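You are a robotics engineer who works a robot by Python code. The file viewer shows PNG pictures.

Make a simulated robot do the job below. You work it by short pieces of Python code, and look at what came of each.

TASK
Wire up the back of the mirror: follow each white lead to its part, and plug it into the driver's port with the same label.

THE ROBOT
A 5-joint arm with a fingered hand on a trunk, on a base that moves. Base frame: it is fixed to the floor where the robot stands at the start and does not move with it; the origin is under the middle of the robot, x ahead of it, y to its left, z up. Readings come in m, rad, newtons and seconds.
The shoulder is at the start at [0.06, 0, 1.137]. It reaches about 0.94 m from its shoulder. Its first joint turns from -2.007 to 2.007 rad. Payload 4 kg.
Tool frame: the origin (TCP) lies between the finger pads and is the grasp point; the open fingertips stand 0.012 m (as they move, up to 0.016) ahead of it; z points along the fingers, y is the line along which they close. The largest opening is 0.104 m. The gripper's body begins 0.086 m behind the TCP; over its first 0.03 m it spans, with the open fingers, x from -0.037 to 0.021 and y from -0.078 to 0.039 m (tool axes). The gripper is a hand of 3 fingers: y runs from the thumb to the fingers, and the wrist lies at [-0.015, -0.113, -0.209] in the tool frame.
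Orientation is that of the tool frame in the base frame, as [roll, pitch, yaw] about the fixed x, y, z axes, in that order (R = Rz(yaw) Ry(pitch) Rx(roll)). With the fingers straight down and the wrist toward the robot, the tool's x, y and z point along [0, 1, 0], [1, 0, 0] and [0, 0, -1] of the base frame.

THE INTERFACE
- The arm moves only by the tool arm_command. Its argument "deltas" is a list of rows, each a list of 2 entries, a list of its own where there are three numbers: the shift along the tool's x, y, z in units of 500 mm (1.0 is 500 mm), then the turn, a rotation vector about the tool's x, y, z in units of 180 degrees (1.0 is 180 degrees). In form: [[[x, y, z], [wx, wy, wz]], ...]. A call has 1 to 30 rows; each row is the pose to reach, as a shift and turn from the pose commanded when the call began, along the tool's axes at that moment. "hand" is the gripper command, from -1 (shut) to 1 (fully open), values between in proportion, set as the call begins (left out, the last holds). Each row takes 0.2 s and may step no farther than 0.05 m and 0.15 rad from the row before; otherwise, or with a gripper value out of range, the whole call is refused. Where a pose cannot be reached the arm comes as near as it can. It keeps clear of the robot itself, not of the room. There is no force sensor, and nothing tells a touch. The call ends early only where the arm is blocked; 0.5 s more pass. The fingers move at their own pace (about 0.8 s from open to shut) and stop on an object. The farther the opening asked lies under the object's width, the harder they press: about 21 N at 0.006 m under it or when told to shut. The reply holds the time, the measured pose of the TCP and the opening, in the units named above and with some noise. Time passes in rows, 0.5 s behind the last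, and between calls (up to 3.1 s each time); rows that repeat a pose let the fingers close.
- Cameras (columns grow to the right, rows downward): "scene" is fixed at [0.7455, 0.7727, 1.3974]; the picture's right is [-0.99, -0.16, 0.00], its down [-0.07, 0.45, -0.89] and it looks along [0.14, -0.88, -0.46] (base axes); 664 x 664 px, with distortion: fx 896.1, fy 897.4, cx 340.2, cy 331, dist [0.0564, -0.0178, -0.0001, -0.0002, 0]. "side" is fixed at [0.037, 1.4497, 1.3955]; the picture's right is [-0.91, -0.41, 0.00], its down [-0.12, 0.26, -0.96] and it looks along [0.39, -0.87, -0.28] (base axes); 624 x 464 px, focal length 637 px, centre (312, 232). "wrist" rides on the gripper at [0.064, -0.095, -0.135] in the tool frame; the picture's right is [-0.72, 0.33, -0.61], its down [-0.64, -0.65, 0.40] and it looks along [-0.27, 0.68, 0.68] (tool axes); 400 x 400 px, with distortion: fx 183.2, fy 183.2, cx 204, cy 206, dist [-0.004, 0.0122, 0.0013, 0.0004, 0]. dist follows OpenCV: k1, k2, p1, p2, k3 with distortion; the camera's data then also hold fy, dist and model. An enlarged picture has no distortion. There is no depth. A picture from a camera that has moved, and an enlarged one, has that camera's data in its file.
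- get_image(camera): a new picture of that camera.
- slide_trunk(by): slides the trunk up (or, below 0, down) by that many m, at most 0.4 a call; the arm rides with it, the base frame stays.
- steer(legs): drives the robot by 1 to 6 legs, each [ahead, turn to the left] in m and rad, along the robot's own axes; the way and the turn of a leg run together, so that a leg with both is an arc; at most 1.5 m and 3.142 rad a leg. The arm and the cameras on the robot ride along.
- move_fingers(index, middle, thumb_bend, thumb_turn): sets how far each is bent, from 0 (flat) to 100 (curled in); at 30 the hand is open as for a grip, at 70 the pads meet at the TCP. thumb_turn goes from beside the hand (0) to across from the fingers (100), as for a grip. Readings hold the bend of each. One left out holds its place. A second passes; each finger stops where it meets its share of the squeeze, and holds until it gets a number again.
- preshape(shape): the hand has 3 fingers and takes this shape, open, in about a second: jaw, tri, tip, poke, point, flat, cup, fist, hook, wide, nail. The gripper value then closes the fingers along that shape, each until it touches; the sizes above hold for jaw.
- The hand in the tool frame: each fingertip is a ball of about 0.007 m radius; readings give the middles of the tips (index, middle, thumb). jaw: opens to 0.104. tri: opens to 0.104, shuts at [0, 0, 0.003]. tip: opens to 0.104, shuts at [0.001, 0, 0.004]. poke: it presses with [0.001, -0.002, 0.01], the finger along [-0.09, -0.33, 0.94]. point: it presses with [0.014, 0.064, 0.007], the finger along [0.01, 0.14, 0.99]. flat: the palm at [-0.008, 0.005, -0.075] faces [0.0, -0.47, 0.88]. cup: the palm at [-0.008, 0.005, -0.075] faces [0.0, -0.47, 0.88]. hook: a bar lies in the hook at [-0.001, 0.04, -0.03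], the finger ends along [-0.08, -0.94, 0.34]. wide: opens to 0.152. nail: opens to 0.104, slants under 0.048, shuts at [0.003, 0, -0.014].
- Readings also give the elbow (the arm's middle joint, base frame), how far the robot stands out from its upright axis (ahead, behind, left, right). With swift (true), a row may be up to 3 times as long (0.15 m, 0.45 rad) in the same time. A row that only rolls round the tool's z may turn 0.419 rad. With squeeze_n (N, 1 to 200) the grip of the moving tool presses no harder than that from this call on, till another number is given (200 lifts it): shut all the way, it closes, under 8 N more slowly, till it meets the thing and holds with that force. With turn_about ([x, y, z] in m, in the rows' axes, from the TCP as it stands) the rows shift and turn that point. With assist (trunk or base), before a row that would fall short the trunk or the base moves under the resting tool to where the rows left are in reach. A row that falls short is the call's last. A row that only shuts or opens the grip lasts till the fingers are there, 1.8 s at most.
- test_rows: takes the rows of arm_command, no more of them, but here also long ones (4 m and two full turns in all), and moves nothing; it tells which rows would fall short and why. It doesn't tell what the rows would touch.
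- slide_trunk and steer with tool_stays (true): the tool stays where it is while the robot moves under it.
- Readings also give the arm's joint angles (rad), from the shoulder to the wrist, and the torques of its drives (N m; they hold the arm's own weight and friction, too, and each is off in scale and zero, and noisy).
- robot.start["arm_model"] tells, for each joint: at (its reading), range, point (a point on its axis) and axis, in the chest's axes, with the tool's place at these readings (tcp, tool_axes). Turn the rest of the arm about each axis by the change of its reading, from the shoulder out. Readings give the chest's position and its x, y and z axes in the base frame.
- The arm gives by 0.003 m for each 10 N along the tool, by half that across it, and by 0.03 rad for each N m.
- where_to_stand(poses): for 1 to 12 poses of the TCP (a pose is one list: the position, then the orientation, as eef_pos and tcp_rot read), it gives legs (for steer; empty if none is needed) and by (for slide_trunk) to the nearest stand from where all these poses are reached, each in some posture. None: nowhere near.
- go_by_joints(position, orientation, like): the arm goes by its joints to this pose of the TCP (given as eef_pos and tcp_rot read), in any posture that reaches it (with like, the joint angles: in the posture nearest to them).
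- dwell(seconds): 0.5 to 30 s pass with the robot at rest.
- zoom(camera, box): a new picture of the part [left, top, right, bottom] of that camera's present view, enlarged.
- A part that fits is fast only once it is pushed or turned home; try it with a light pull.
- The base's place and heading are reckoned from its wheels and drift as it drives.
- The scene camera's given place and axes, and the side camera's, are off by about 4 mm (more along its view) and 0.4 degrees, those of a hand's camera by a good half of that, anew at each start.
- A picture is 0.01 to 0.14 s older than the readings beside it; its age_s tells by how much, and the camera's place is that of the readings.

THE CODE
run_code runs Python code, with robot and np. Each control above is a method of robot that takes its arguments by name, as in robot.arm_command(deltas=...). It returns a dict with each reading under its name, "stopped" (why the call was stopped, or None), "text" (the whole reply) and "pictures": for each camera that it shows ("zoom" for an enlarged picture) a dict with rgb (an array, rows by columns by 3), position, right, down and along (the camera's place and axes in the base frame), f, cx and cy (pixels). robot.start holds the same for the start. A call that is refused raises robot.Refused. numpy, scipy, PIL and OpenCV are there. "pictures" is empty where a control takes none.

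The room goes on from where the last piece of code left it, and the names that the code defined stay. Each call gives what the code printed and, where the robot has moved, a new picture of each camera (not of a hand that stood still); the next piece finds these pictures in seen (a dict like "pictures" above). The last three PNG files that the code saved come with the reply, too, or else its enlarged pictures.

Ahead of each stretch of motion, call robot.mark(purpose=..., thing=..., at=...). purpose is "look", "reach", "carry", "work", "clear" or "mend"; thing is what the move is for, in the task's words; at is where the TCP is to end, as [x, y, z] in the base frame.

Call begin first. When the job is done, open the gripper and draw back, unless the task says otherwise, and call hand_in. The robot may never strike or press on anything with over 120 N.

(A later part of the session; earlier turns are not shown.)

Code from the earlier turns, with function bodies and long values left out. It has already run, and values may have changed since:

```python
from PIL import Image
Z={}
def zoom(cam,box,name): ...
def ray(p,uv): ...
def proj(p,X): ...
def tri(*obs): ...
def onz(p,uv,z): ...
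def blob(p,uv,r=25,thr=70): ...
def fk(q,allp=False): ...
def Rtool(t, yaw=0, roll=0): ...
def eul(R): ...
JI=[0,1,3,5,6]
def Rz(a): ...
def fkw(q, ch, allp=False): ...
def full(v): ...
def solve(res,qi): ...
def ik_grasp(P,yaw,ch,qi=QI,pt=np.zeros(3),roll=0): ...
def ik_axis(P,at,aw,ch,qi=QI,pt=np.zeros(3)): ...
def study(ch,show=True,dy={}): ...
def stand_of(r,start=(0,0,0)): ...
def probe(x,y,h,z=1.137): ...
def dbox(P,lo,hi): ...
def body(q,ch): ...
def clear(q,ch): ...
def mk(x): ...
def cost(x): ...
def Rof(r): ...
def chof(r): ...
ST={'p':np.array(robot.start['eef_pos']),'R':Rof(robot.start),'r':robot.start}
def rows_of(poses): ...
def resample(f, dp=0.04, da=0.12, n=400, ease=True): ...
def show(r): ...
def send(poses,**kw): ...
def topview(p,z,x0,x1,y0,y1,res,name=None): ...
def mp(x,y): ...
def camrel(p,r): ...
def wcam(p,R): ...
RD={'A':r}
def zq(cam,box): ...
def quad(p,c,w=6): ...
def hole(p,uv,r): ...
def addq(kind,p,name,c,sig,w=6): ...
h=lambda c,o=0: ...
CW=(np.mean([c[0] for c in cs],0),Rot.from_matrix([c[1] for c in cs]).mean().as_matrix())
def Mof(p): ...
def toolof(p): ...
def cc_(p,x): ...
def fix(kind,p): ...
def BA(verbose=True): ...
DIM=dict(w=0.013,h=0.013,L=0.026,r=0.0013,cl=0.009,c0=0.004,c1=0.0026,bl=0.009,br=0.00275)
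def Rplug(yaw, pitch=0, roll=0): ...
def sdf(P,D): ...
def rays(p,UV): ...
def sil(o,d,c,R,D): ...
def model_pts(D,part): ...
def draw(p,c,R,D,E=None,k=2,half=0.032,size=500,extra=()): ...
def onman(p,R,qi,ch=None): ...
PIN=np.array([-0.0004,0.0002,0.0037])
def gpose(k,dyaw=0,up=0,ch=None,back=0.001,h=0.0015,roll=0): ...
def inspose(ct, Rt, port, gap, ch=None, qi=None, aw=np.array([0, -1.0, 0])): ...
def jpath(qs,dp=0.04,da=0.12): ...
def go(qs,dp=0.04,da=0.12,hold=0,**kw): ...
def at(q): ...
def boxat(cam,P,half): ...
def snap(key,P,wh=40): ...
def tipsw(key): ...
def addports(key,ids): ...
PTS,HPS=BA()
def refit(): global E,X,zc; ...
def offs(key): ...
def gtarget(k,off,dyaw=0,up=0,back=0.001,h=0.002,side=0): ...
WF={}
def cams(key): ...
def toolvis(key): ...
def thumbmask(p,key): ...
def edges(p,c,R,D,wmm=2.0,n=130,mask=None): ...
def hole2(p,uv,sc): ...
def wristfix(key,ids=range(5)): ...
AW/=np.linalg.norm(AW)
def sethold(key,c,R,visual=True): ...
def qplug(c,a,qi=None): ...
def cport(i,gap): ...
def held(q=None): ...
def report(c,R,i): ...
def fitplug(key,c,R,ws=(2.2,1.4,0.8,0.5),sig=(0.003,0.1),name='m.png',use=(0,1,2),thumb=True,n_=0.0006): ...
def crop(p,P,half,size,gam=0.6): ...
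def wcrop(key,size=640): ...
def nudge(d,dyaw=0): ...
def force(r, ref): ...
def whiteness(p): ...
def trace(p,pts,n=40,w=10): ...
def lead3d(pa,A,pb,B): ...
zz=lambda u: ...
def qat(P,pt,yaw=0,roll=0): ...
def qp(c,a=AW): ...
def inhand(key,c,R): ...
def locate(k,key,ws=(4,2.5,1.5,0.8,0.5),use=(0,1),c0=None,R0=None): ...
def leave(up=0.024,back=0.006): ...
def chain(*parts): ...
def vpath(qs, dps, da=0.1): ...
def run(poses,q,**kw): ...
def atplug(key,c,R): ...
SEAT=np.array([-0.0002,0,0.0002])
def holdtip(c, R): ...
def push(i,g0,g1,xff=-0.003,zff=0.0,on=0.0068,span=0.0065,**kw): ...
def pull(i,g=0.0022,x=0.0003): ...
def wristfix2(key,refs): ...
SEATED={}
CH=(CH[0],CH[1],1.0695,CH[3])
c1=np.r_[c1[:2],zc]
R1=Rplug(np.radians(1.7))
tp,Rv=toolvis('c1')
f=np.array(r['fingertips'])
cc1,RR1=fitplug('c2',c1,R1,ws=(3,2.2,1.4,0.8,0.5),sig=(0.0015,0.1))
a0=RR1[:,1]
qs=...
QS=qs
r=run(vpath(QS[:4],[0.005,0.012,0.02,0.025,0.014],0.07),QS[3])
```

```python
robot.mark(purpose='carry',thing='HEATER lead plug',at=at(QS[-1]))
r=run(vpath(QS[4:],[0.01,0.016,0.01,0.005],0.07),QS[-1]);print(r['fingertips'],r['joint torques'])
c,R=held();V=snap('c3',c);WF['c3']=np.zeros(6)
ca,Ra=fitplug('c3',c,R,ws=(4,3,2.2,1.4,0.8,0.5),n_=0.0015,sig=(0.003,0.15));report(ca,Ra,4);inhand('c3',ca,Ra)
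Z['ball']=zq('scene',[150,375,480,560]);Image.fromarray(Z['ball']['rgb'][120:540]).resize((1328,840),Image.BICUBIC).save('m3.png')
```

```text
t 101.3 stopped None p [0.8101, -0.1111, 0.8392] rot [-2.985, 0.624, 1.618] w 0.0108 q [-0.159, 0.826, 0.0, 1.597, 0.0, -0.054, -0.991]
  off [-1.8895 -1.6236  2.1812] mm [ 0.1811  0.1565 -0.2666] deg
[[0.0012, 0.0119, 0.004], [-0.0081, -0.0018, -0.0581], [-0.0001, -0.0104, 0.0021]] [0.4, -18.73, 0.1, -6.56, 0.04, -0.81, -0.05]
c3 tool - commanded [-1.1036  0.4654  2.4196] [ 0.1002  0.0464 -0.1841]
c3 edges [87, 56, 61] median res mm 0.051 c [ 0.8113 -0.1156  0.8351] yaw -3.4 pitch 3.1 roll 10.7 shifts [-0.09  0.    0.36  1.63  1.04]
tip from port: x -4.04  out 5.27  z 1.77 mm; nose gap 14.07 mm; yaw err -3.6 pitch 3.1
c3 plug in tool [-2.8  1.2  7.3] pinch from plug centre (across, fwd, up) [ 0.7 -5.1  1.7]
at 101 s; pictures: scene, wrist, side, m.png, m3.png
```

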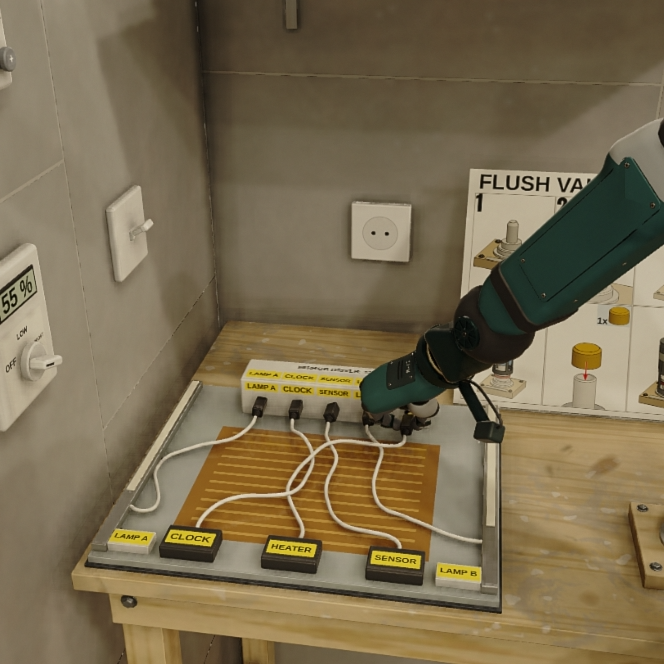

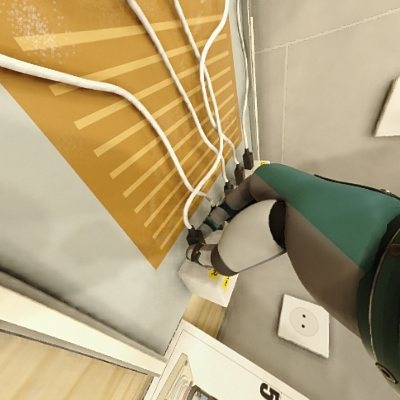

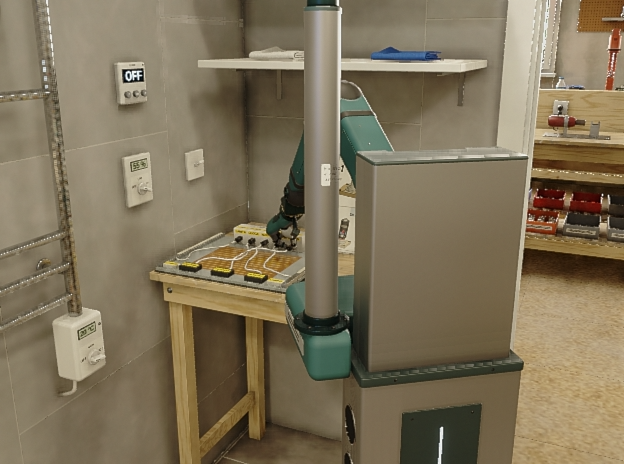

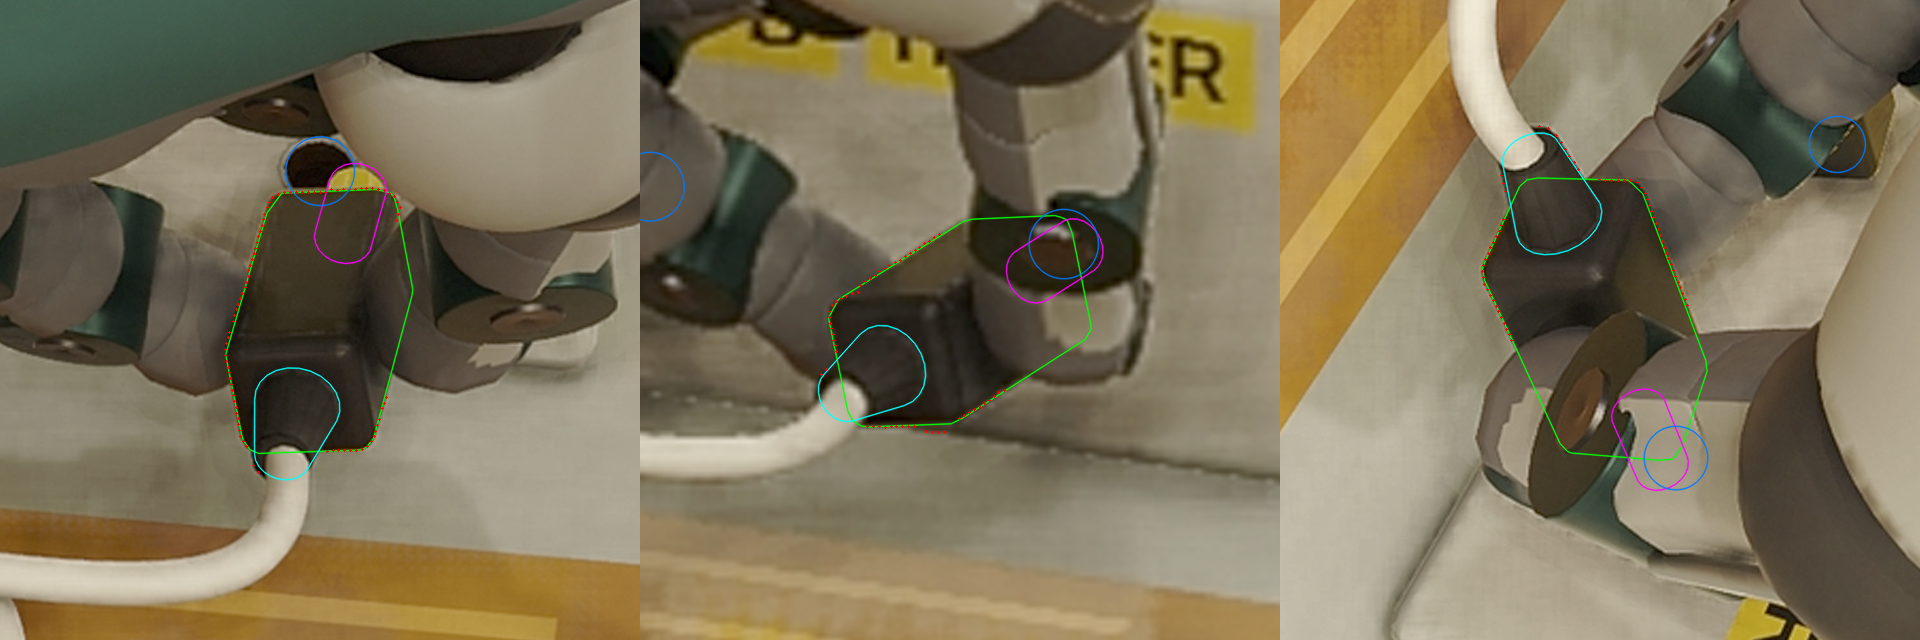

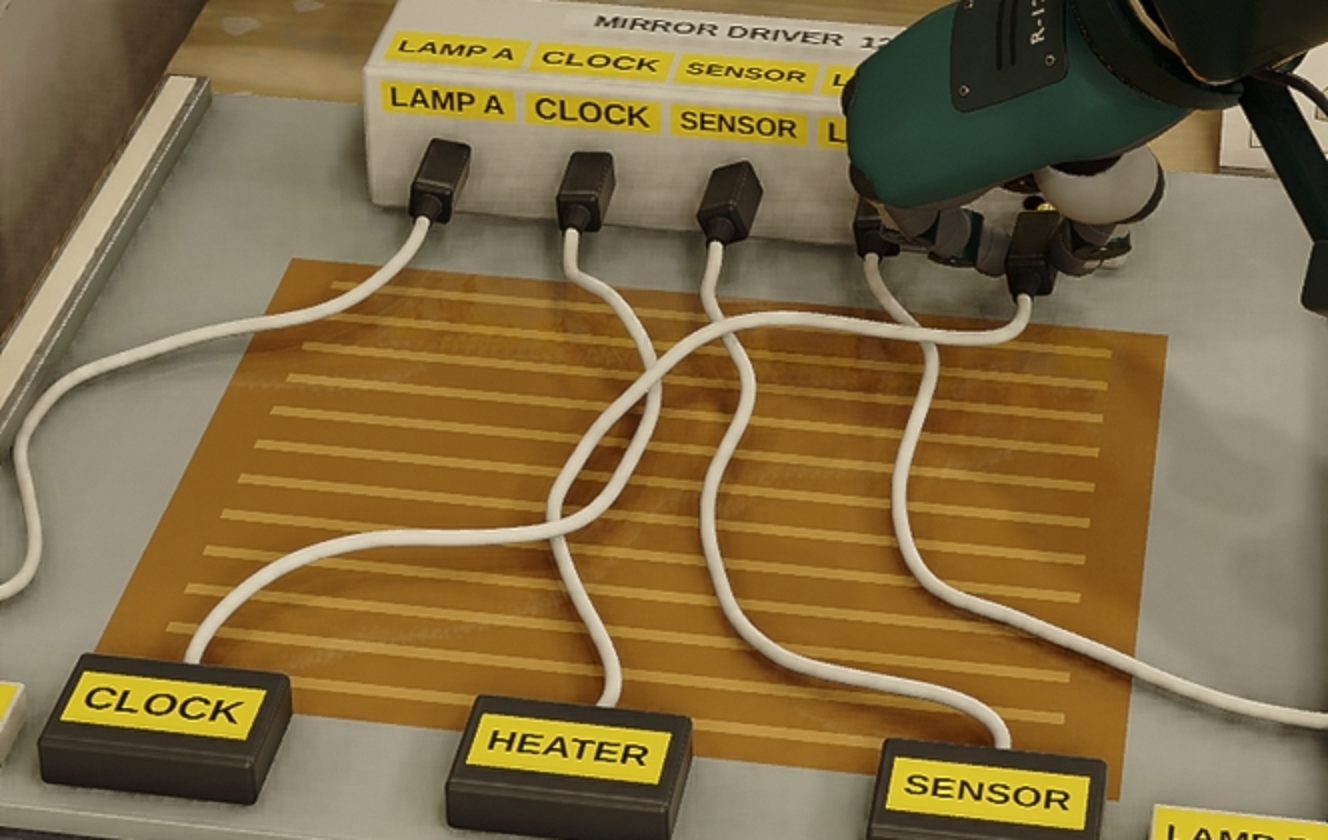

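```python
sethold('c3',ca,Ra,visual=False)
aa=Rz(np.radians(-1.0))@AW
def ctip(i,out,a): return PTS['port%d'%i]+SEAT-AW*out-a*(DIM['L']/2+DIM['bl'])
qs=[qplug(ctip(4,0.0035,aa),aa),qplug(ctip(4,0.0016,aa),aa)]
for q in qs:
    p,R=fkw(q,CH);print(q[JI].round(2),'roll',np.degrees(np.arcsin(-R[2,1])).round(1))
robot.mark(purpose='carry',thing='HEATER lead plug',at=at(qs[-1]))
r=go(qs,dp=0.003,da=0.04)
c,R=held();V=snap('c4',c);WF['c4']=np.zeros(6);ca,Ra=fitplug('c4',c,R,ws=(3,2.2,1.4,0.8,0.5),n_=0.0015);report(ca,Ra,4);print(r['joint torques'],r['fingertips'])
```

```text
[-0.16  0.86  1.47  0.14 -1.05] roll 13.4
[-0.16  0.87  1.47  0.15 -1.05] roll 13.5
t 102.7 stopped None p [0.8133, -0.1138, 0.8396] rot [-2.865, 0.559, 1.731] w 0.0108 q [-0.161, 0.859, 0.0, 1.473, 0.0, 0.15, -1.047]
  off [-1.4848 -0.6457  2.666 ] mm [-0.0732 -0.0983 -0.1085] deg
c4 tool - commanded [-1.4727 -0.7387  3.1097] [-0.007  -0.0039 -0.1161]
c4 edges [81, 42, 59] median res mm 0.048 c [ 0.8146 -0.1191  0.8353] yaw -1.1 pitch 0.6 roll 17.5 shifts [-0.06  0.03  0.69  0.05  1.09]
tip from port: x 0.18  out 1.64  z 1.04 mm; nose gap 10.44 mm; yaw err -1.3 pitch 0.6
[0.79, -19.16, -0.07, -7.42, 0.06, -0.62, -0.02] [[0.0012, 0.0119, 0.004], [-0.0081, -0.0018, -0.0581], [-0.0001, -0.0104, 0.0021]]
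at 103 s; pictures: scene, wrist, side, m.png
```

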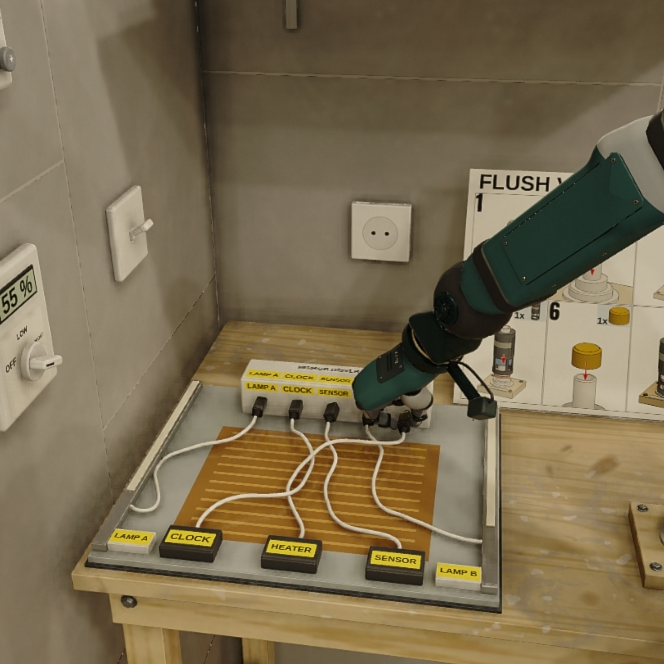

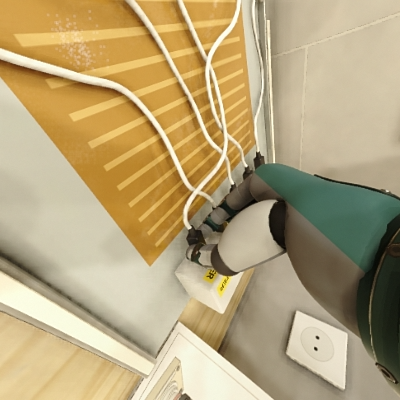

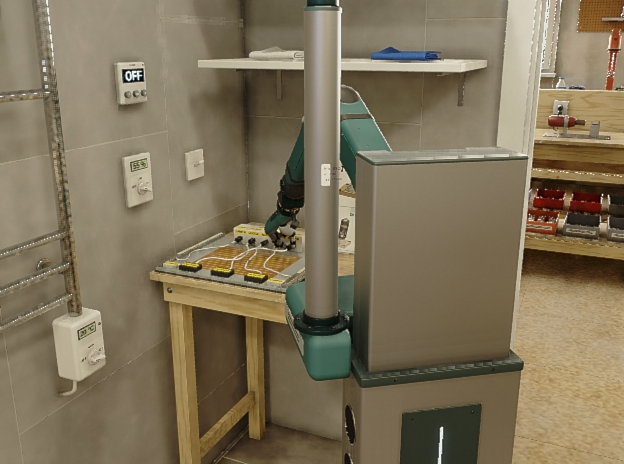

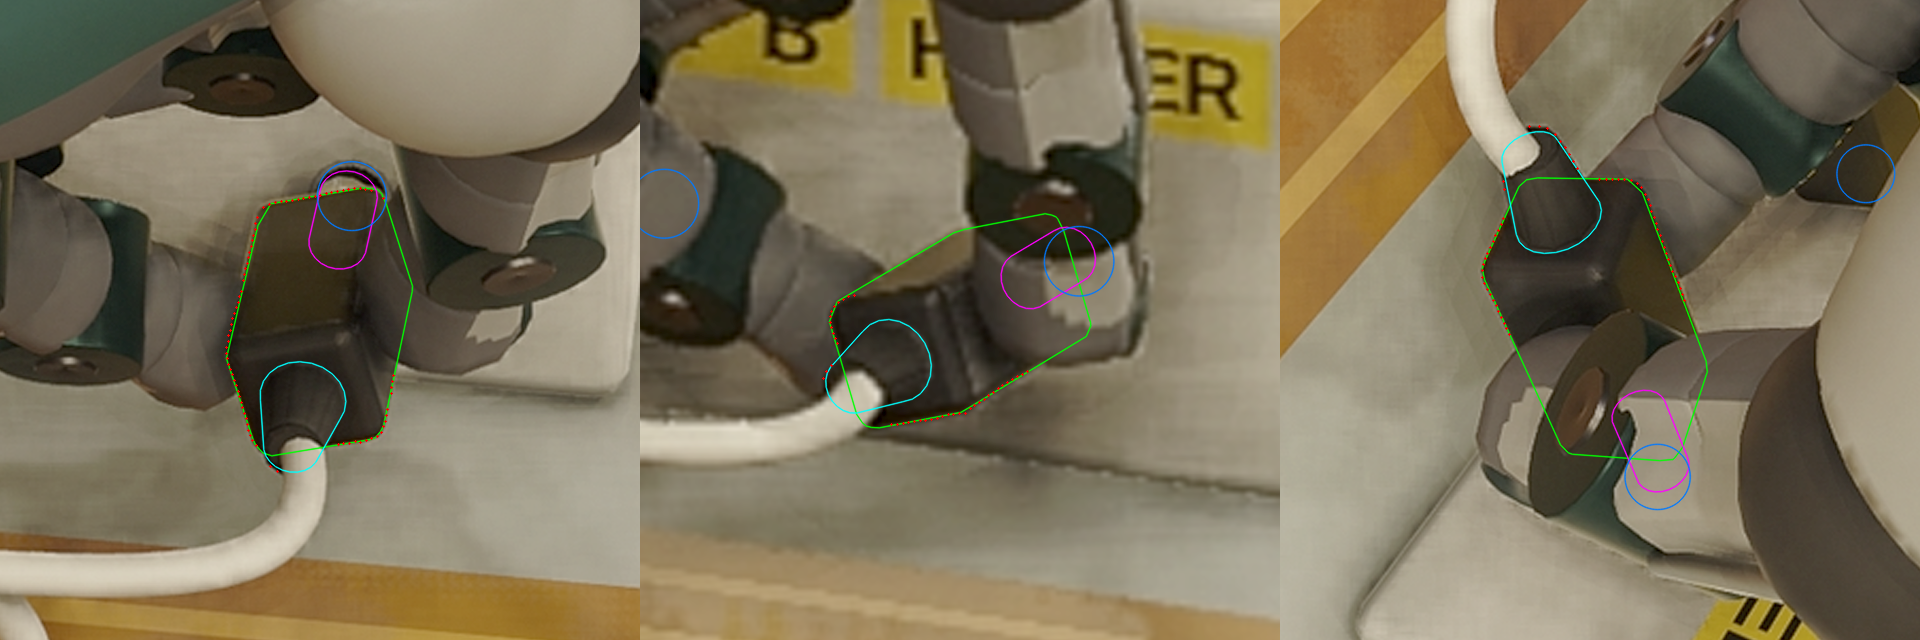

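```python
dev=holdtip(ca,Ra);print(dev*1000)
LEAD='HEATER'
r=push(4,0.0118,-0.002,xff=-0.0018-dev[0],zff=-0.0003);print(force(r,RD['c4']),r['fingertips'])
V=snap('c5',cport(4,0.003));WF['c5']=np.zeros(6);cb,Rb=fitplug('c5',cport(4,0.0045),Ra,ws=(3.5,2.5,1.5,0.8,0.5),n_=0.0015);report(cb,Rb,4);inhand('c5',cb,Rb)
```

```text
[ 0.5182 -0.005  -0.2201]
t 104.5 stopped None p [0.8128, -0.1208, 0.8383] rot [-2.844, 0.553, 1.745] w 0.0111 q [-0.15, 0.88, 0.0, 1.435, 0.0, 0.183, -1.065]
  off [0.6458 4.7985 2.5145] mm [0.0989 0.0652 0.0583] deg
(np.float64(12.8), array([-1.1 , -1.46, -1.05, -0.37])) [[0.0004, 0.0113, 0.0026], [-0.0073, -0.0019, -0.0593], [0.0012, -0.0115, 0.0021]]
c5 tool - commanded [-0.4731  4.7161  2.8896] [0.0676 0.1112 0.0284]
c5 edges [77, 57, 63] median res mm 0.06 c [ 0.8132 -0.1251  0.8339] yaw 1.8 pitch 1.8 roll 14.8 shifts [-0.09  0.03  1.04  0.97  1.25]
tip from port: x -0.17  out -4.36  z 0.06 mm; nose gap 4.44 mm; yaw err 1.6 pitch 1.8
c5 plug in tool [-1.3  2.6  5.9] pinch from plug centre (across, fwd, up) [ 2.7 -3.6  2. ]
at 105 s; pictures: scene, wrist, side, m.png
```

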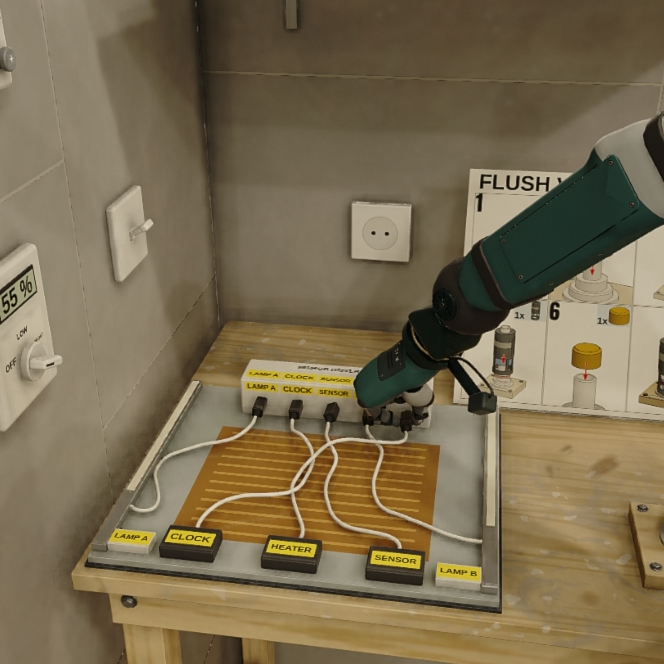

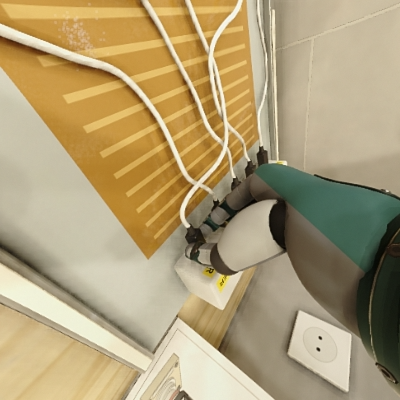

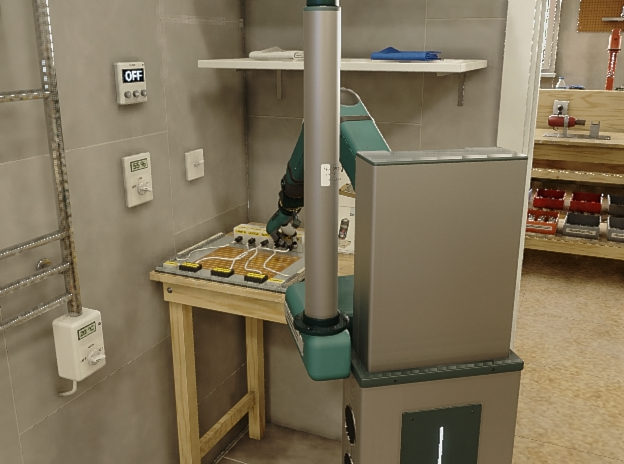

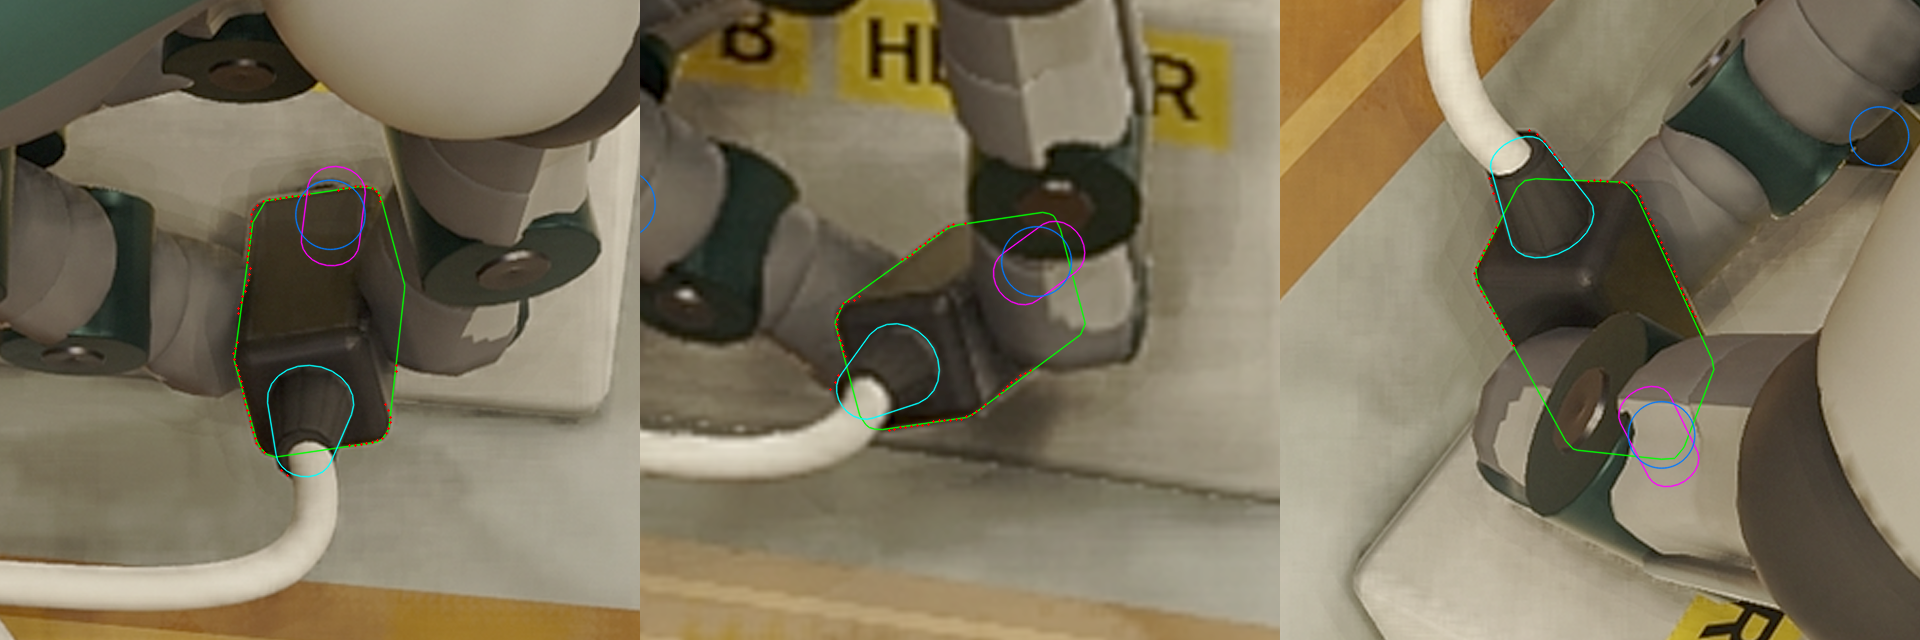

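```python
r=push(4,-0.002,-0.0088,xff=-0.002,zff=0.0001,hand=-1,squeeze_n=17);print(force(r,RD['c4']),r['fingertips'])
V=snap('c6',cport(4,0.0));WF['c6']=np.zeros(6);cb,Rb=fitplug('c6',cport(4,0.0005),Rb,ws=(3.5,2.5,1.5,0.8,0.5),n_=0.0015);report(cb,Rb,4);inhand('c6',cb,Rb)
```

```text
t 105.6 stopped None p [0.813, -0.1268, 0.838] rot [-2.832, 0.549, 1.754] w 0.0112 q [-0.147, 0.892, 0.0, 1.403, 0.0, 0.211, -1.072]
  off [0.4916 5.5984 1.8191] mm [0.2227 0.3144 0.2128] deg
(np.float64(16.7), array([-2.13, -3.46, -1.68, -0.56])) [[0.0007, 0.0123, 0.0033], [-0.0073, -0.0019, -0.0593], [0.0021, -0.0099, 0.002]]
c6 tool - commanded [0.9377 5.8356 3.0511] [0.2494 0.2537 0.1896]
c6 edges [75, 54, 62] median res mm 0.053 c [ 0.8138 -0.1296  0.8345] yaw 0.4 pitch 0.5 roll 16.0 shifts [-0.07  0.01  0.37  1.53  0.47]
tip from port: x -0.09  out -8.90  z 0.19 mm; nose gap -0.10 mm; yaw err 0.1 pitch 0.5
c6 plug in tool [-0.2  1.5  5.4] pinch from plug centre (across, fwd, up) [ 0.4 -2.8  1.5]
at 106 s; pictures: scene, wrist, side, m.png
```

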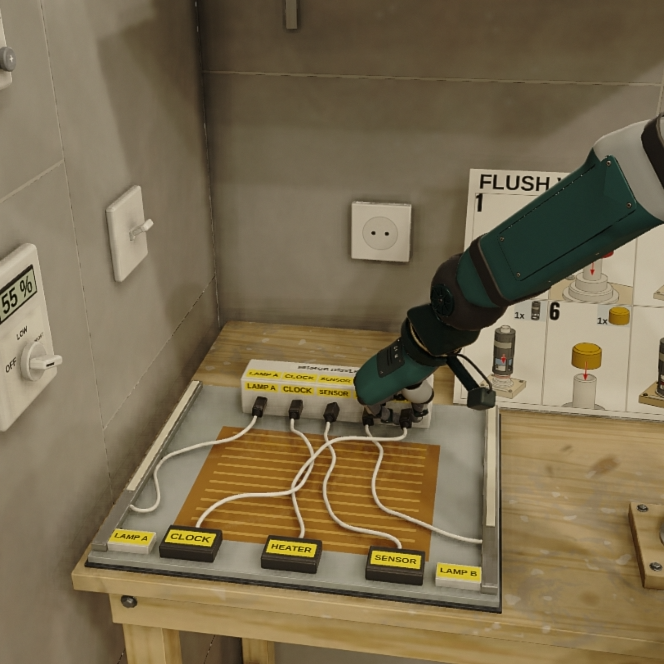

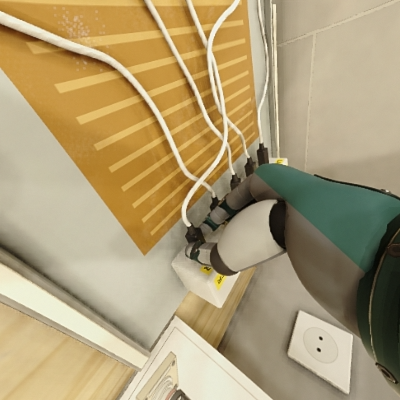

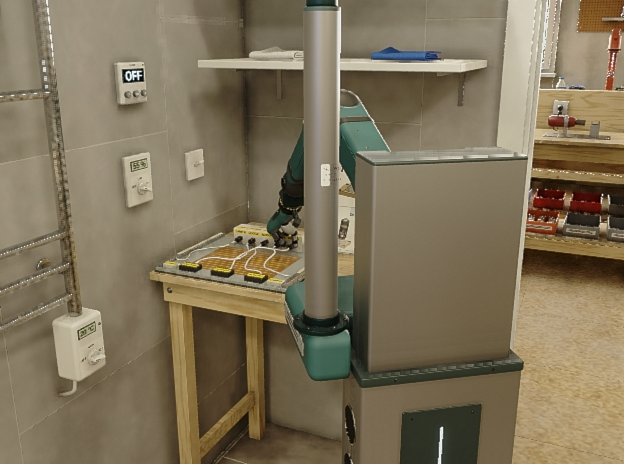

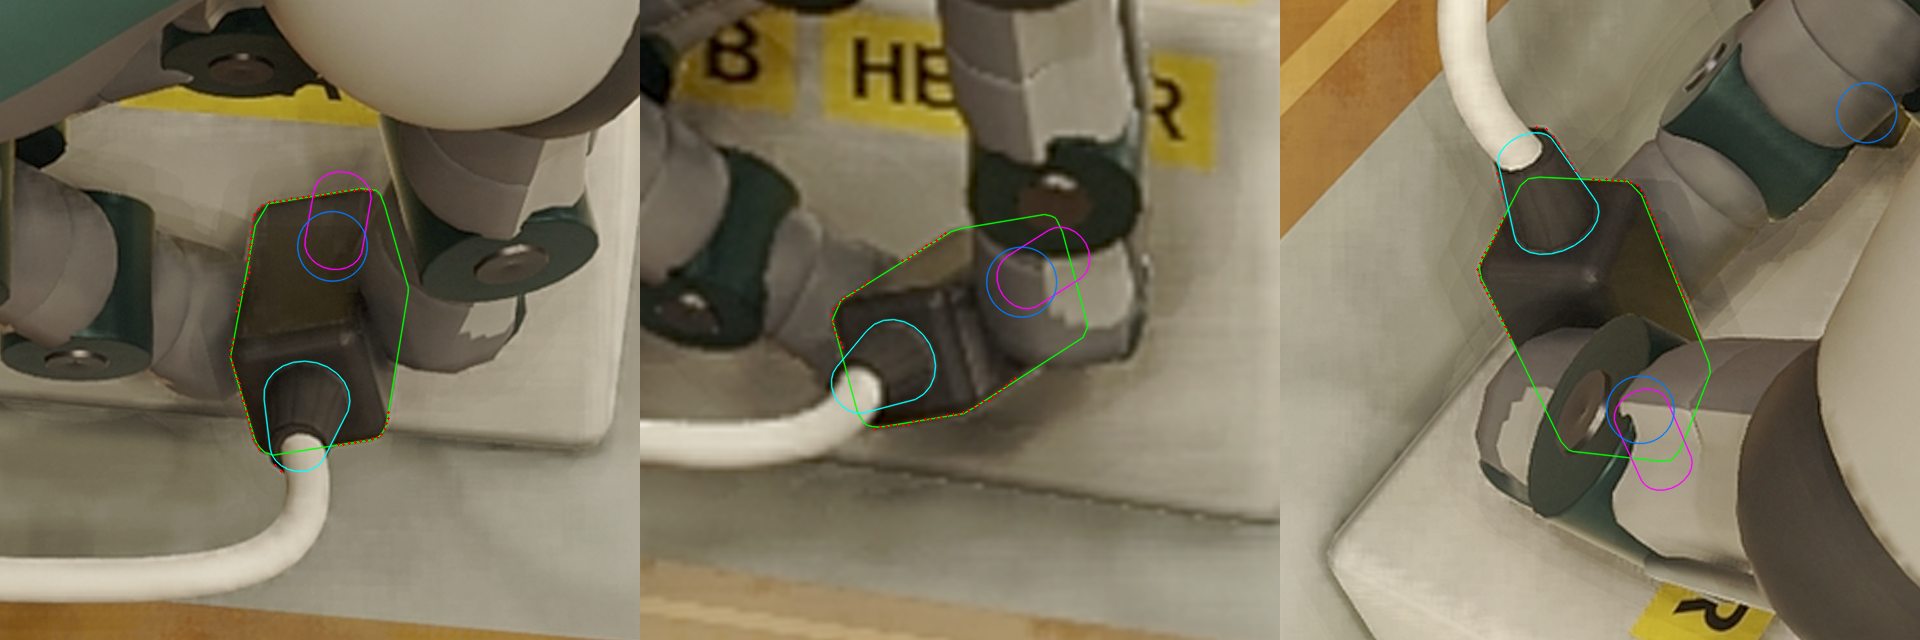

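```python
r=pull(4,0.0016,-0.0003);print(force(r,RD['c4']),r['fingertips'])
V=snap('c7',cport(4,0.0));WF['c7']=np.zeros(6);cb,Rb=fitplug('c7',cb,Rb,ws=(2,1.2,0.8,0.5),n_=0.0015);report(cb,Rb,4)
```

```text
t 106.8 stopped None p [0.8133, -0.1244, 0.8389] rot [-2.849, 0.55, 1.736] w 0.0095 q [-0.152, 0.883, 0.0, 1.426, 0.0, 0.19, -1.056]
  off [-0.8501 -2.4014  2.8105] mm [ 0.3092  0.1824 -0.306 ] deg
(np.float64(-5.5), array([0.8 , 1.12, 0.65, 0.15])) [[0.0005, 0.0112, 0.0038], [-0.0073, -0.0019, -0.0593], [-0.001, -0.0106, 0.0033]]
c7 tool - commanded [ 0.7167 -2.1081  2.0132] [ 0.3962  0.2453 -0.3591]
c7 edges [73, 57, 65] median res mm 0.047 c [ 0.8138 -0.1296  0.8346] yaw 0.2 pitch 0.5 roll 16.7 shifts [-0.07  0.02  0.13  2.19 -0.18]
tip from port: x -0.23  out -8.86  z 0.26 mm; nose gap -0.06 mm; yaw err -0.0 pitch 0.5
at 107 s; pictures: scene, wrist, side, m.png
```

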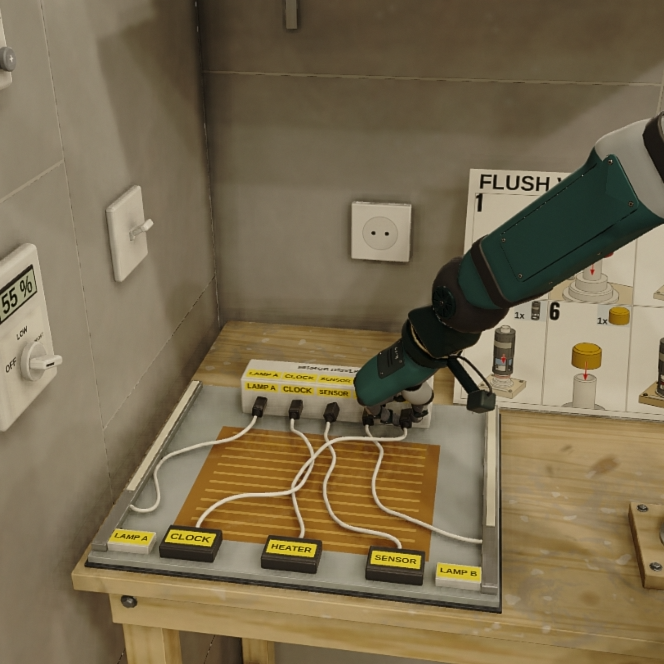

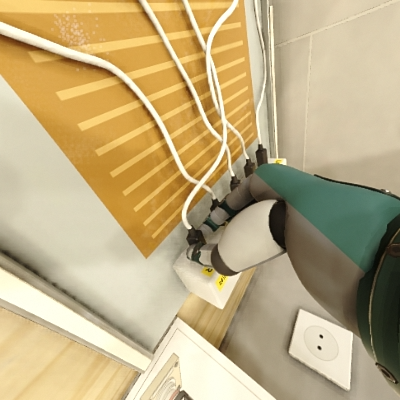

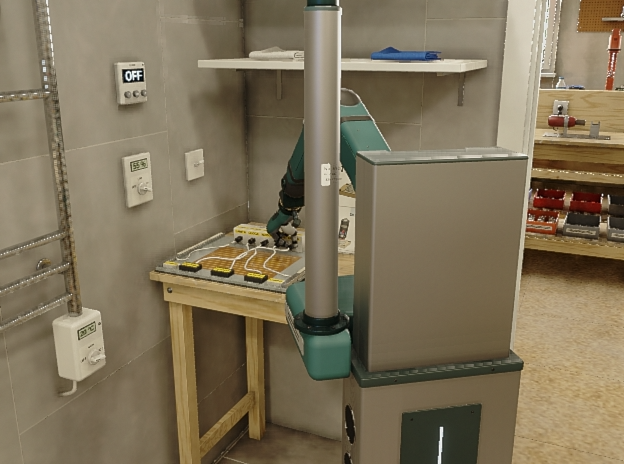

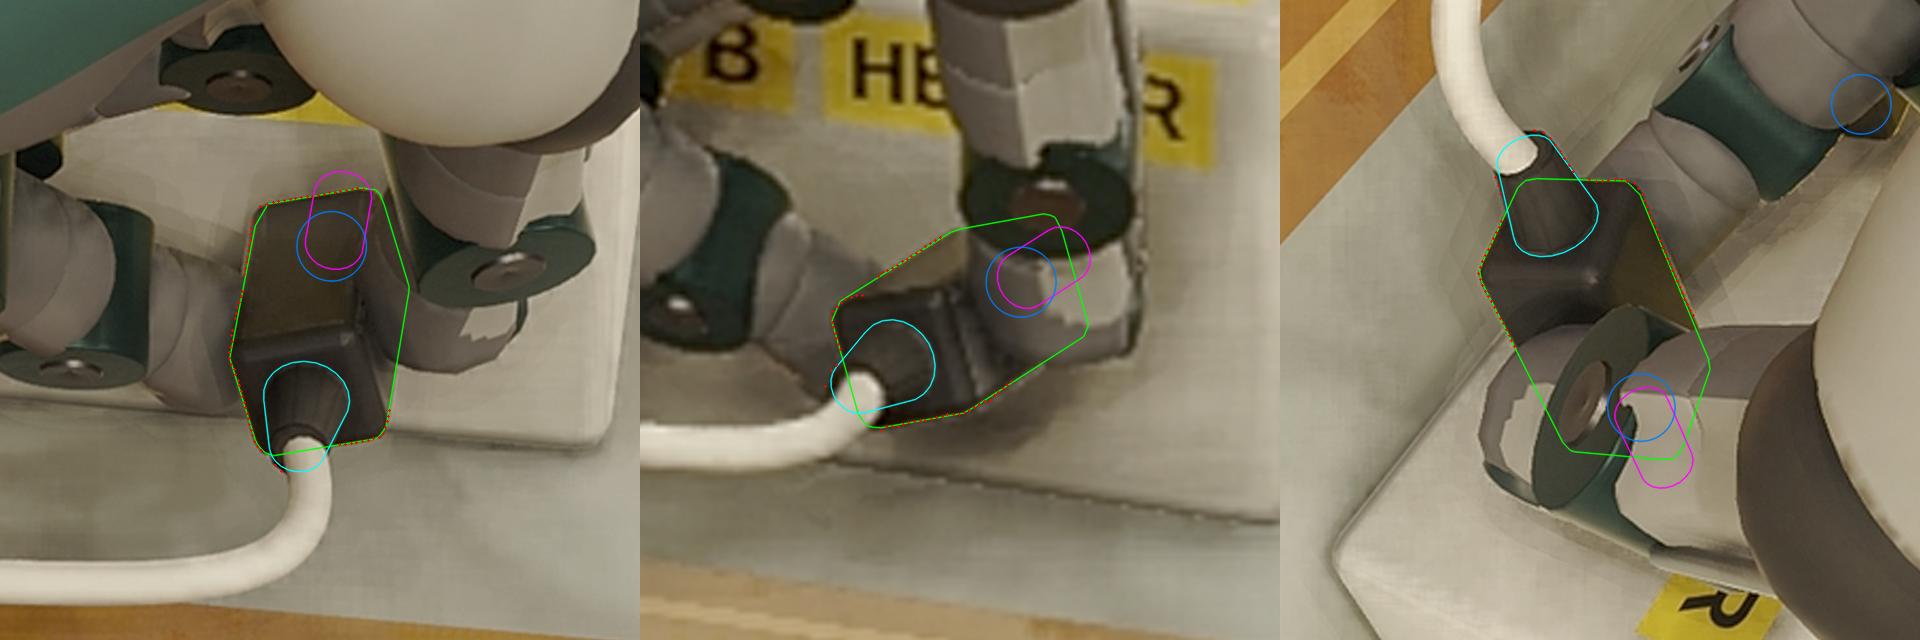

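```python
OFF=np.array([-0.0006,-0.001,0.002])
P0,yw,rl,qu=leave(0.028,0.006);print(P0,yw,rl)
q2=qat(P0+[-0.002,0.022,0.06],PIN,yw*0.7,rl*0.7)
qs=[qat([0.79,-0.02,0.96],PIN,0,4),qat([0.76,0.07,1.02],PIN,-3,2)]
for q in [qu,q2]+qs: print(q[JI].round(2),{k:round(float(v),3) for k,v in clear(q,CH).items() if v<0.15 and k!='top'})
assert min(clear(q,CH)['valve'] for q in [qu,q2]+qs)>0.05
robot.mark(purpose='clear',thing='HEATER lead plug',at=at(qs[-1]))
r=run([(ST['p'],ST['R'])]+vpath([qu,q2],[0.007,0.016,0.025]),q2,hand=-0.63)
r=run(vpath(qs,[0.025,0.04,0.02]),qs[-1],hand=1,squeeze_n=200)
for i,roll in ((0,-9),(1,5),(2,24),(3,9),(4,16)):
    c=cport(i,0.0002)+[0,0,0.0002];snap('f%d_'%i,c);WF['f%d_'%i]=np.zeros(6)
    report(*fitplug('f%d_'%i,c,Rplug(0.004,0,np.radians(roll)),ws=(2,1.2,0.8,0.5),use=(0,1),thumb=False,name=None,sig=(0.002,0.1)),i)
Z['ball']=zq('scene',[90,345,510,615]);Image.fromarray(Z['ball']['rgb'][110:560]).resize((1328,900),Image.BICUBIC).save('m.png')
Z['bs']=zq('side',boxat('side',np.array([0.89,-0.08,0.835]),39));Image.fromarray(Z['bs']['rgb']).resize((1248,928),Image.BICUBIC).save('m3.png')
```

```text
[ 0.8131 -0.1254  0.8352] 0.7451347289765046 14.055948463248455
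[-0.16  0.81  1.49  0.15 -1.06] {'valve': 0.113, 'board': 0.12}
[-0.17  0.71  1.6   0.08 -1.05] {'valve': 0.12, 'board': 0.136}
[-0.24  0.41  1.92 -0.01 -0.93] {'valve': 0.129}
[-0.32  0.13  2.09  0.17 -0.73] {'valve': 0.139}
t 109.1 stopped None p [0.8114, -0.1019, 0.9001] rot [-2.927, 0.625, 1.703] w 0.0184 q [-0.171, 0.703, 0.0, 1.604, 0.0, 0.093, -1.045]
  off [-0.521  -2.072   4.1299] mm [ 0.0644  0.1058 -0.2254] deg
t 111.0 stopped None p [0.7609, 0.0718, 1.0243] rot [-3.104, 0.478, 1.536] w 0.1041 q [-0.325, 0.12, 0.0, 2.091, 0.0, 0.176, -0.735]
  off [ 0.2841 -1.2503  3.1877] mm [-0.1849 -0.0781  0.0213] deg
f0_ tool - commanded [0.3013 0.5803 2.168 ] [-0.0754 -0.0138 -0.0027]
f0_ edges [89, 112, 0] median res mm 0.06 c [ 0.9909 -0.1289  0.8338] yaw 0.5 pitch 2.1 roll -8.3 shifts [-0.03  0.03  0.    0.    0.  ]
tip from port: x -0.01  out -8.82  z 0.11 mm; nose gap -0.02 mm; yaw err 0.2 pitch 2.1
f1_ tool - commanded [0.3013 0.5803 2.168 ] [-0.0754 -0.0138 -0.0027]
f1_ edges [95, 112, 0] median res mm 0.05 c [ 0.9463 -0.1291  0.8343] yaw 1.3 pitch 1.0 roll 5.0 shifts [ 0.01 -0.01  0.    0.    0.  ]
tip from port: x 0.01  out -8.82  z 0.21 mm; nose gap -0.02 mm; yaw err 1.0 pitch 1.0
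f2_ tool - commanded [0.3013 0.5803 2.168 ] [-0.0754 -0.0138 -0.0027]
f2_ edges [116, 96, 0] median res mm 0.065 c [ 0.9028 -0.1291  0.8343] yaw -0.9 pitch 1.0 roll 23.4 shifts [0.02 0.   0.   0.   0.  ]
tip from port: x -0.13  out -8.55  z 0.25 mm; nose gap 0.25 mm; yaw err -1.2 pitch 1.0
f3_ tool - commanded [0.3013 0.5803 2.168 ] [-0.0754 -0.0138 -0.0027]
f3_ edges [87, 103, 0] median res mm 0.069 c [ 0.8578 -0.1294  0.8344] yaw 1.3 pitch 0.8 roll 9.4 shifts [ 0.02 -0.02  0.    0.    0.  ]
tip from port: x 0.02  out -8.68  z 0.18 mm; nose gap 0.12 mm; yaw err 1.1 pitch 0.8
f4_ tool - commanded [0.3013 0.5803 2.168 ] [-0.0754 -0.0138 -0.0027]
f4_ edges [86, 100, 0] median res mm 0.05 c [ 0.8133 -0.1293  0.8338] yaw 2.3 pitch 2.2 roll 21.2 shifts [-0.    0.01  0.    0.    0.  ]
tip from port: x 0.13  out -8.47  z 0.18 mm; nose gap 0.33 mm; yaw err 2.0 pitch 2.2
at 111 s; pictures: scene, wrist, side, m.png, m3.png
```

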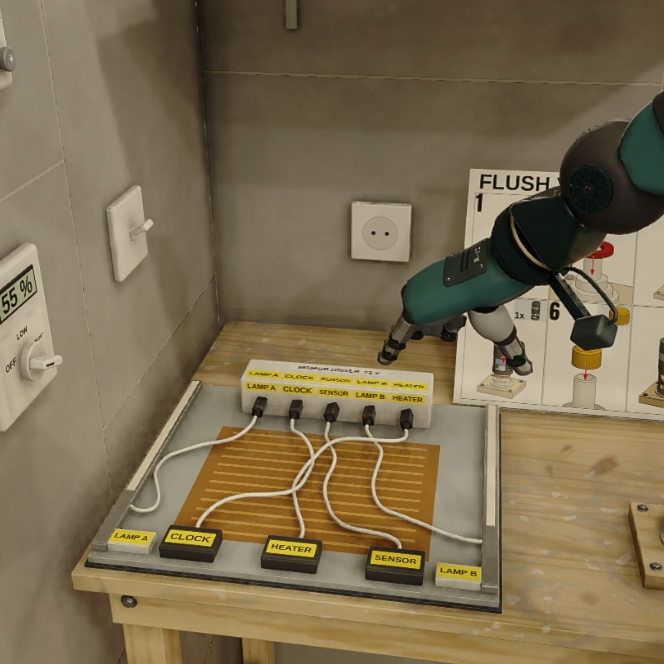

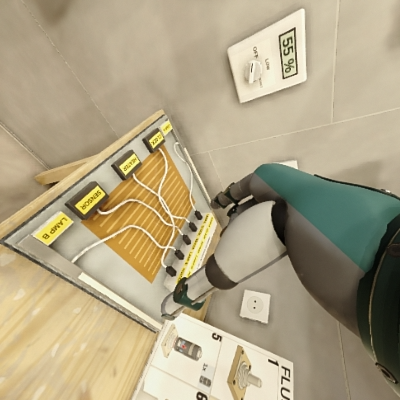

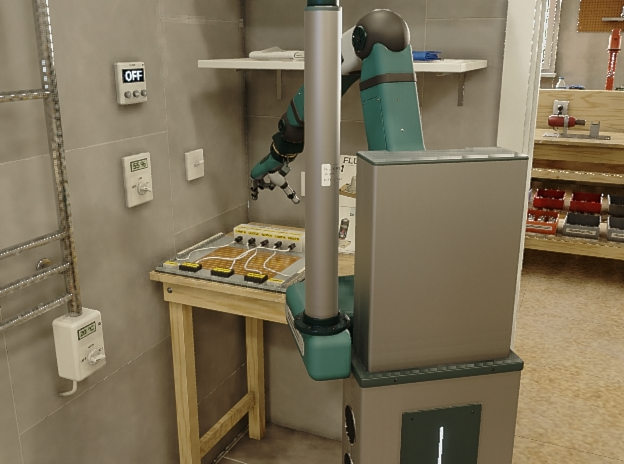

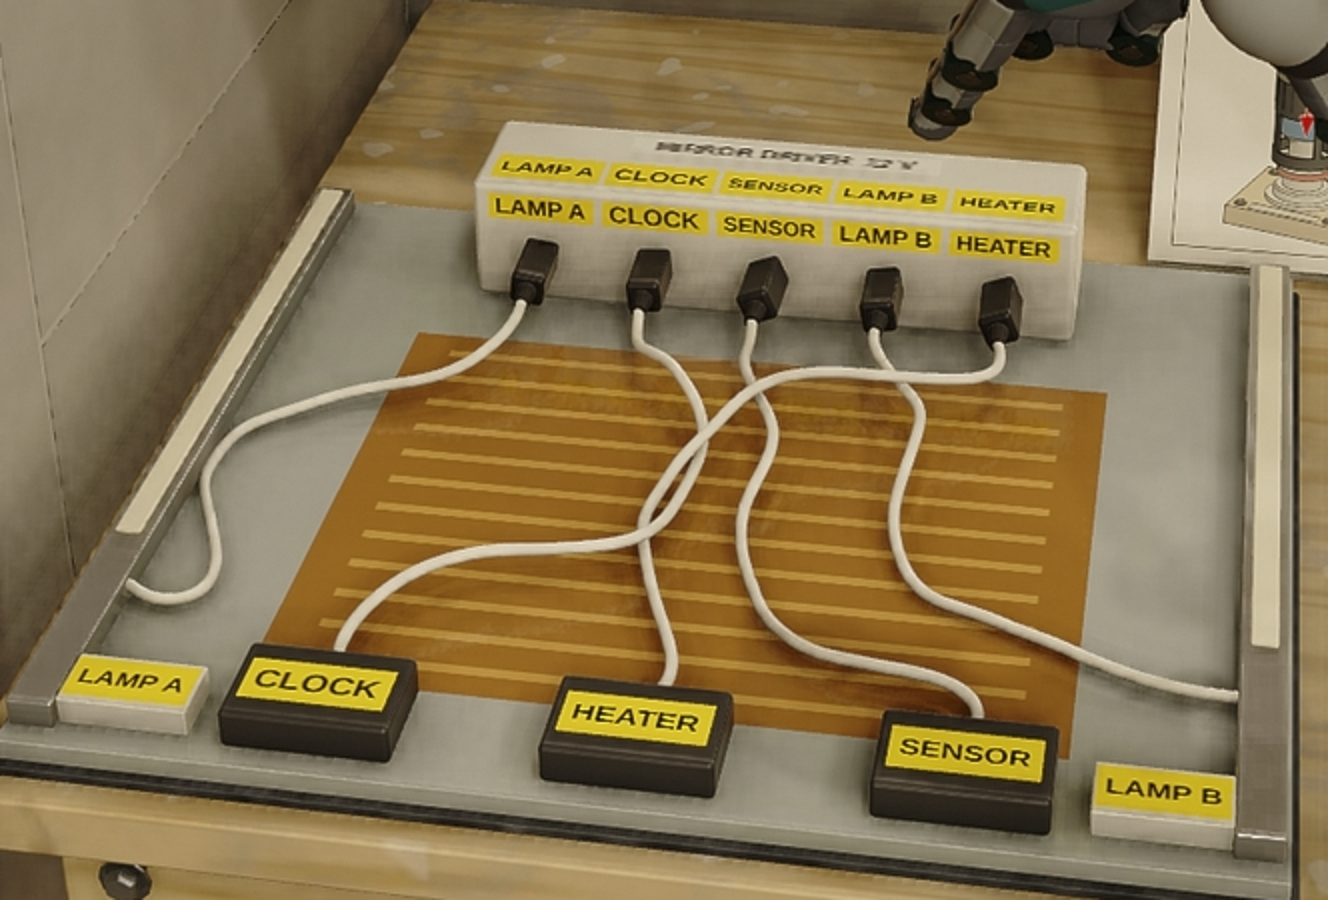

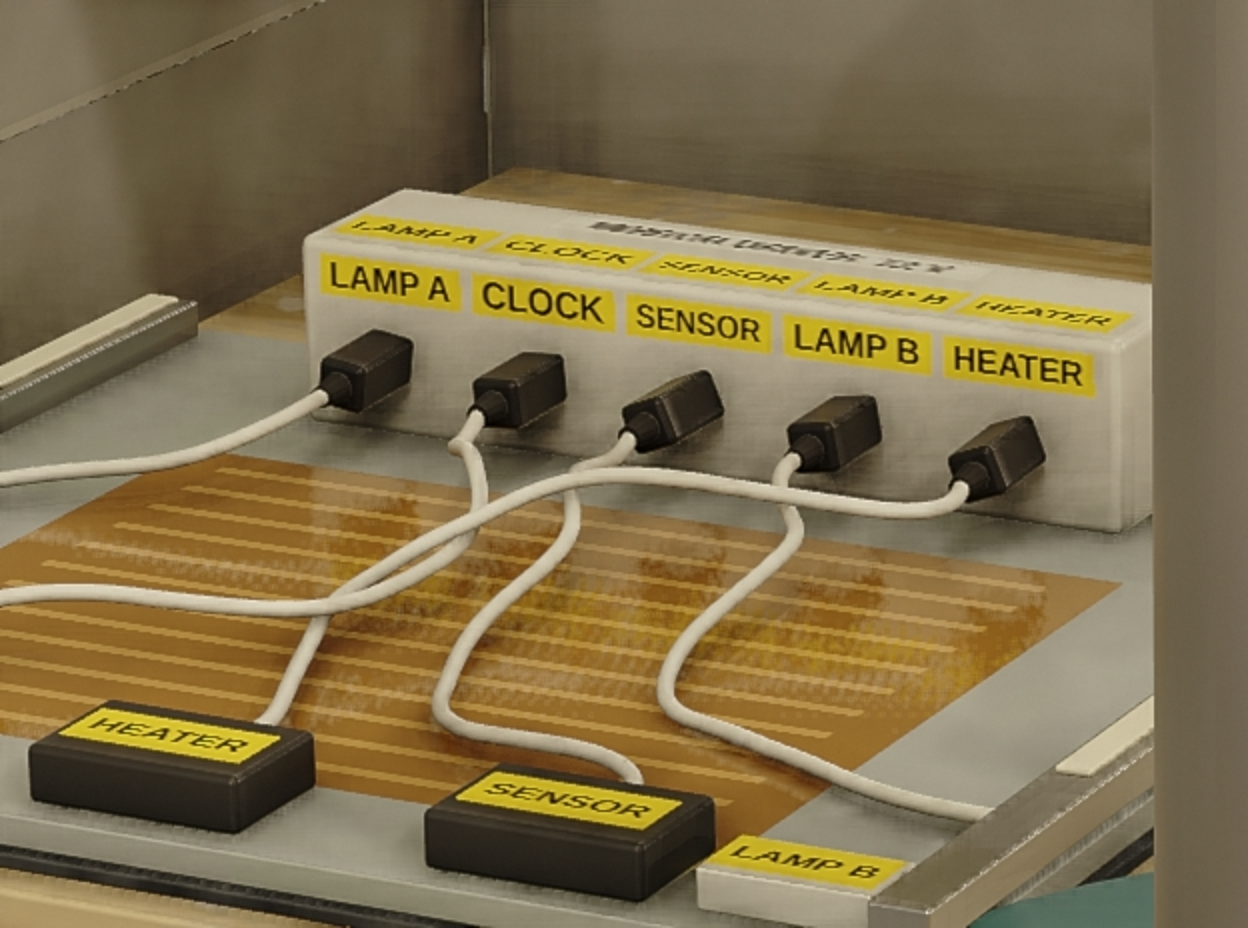

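Request:
hand_in()

```text
Handed in.
```

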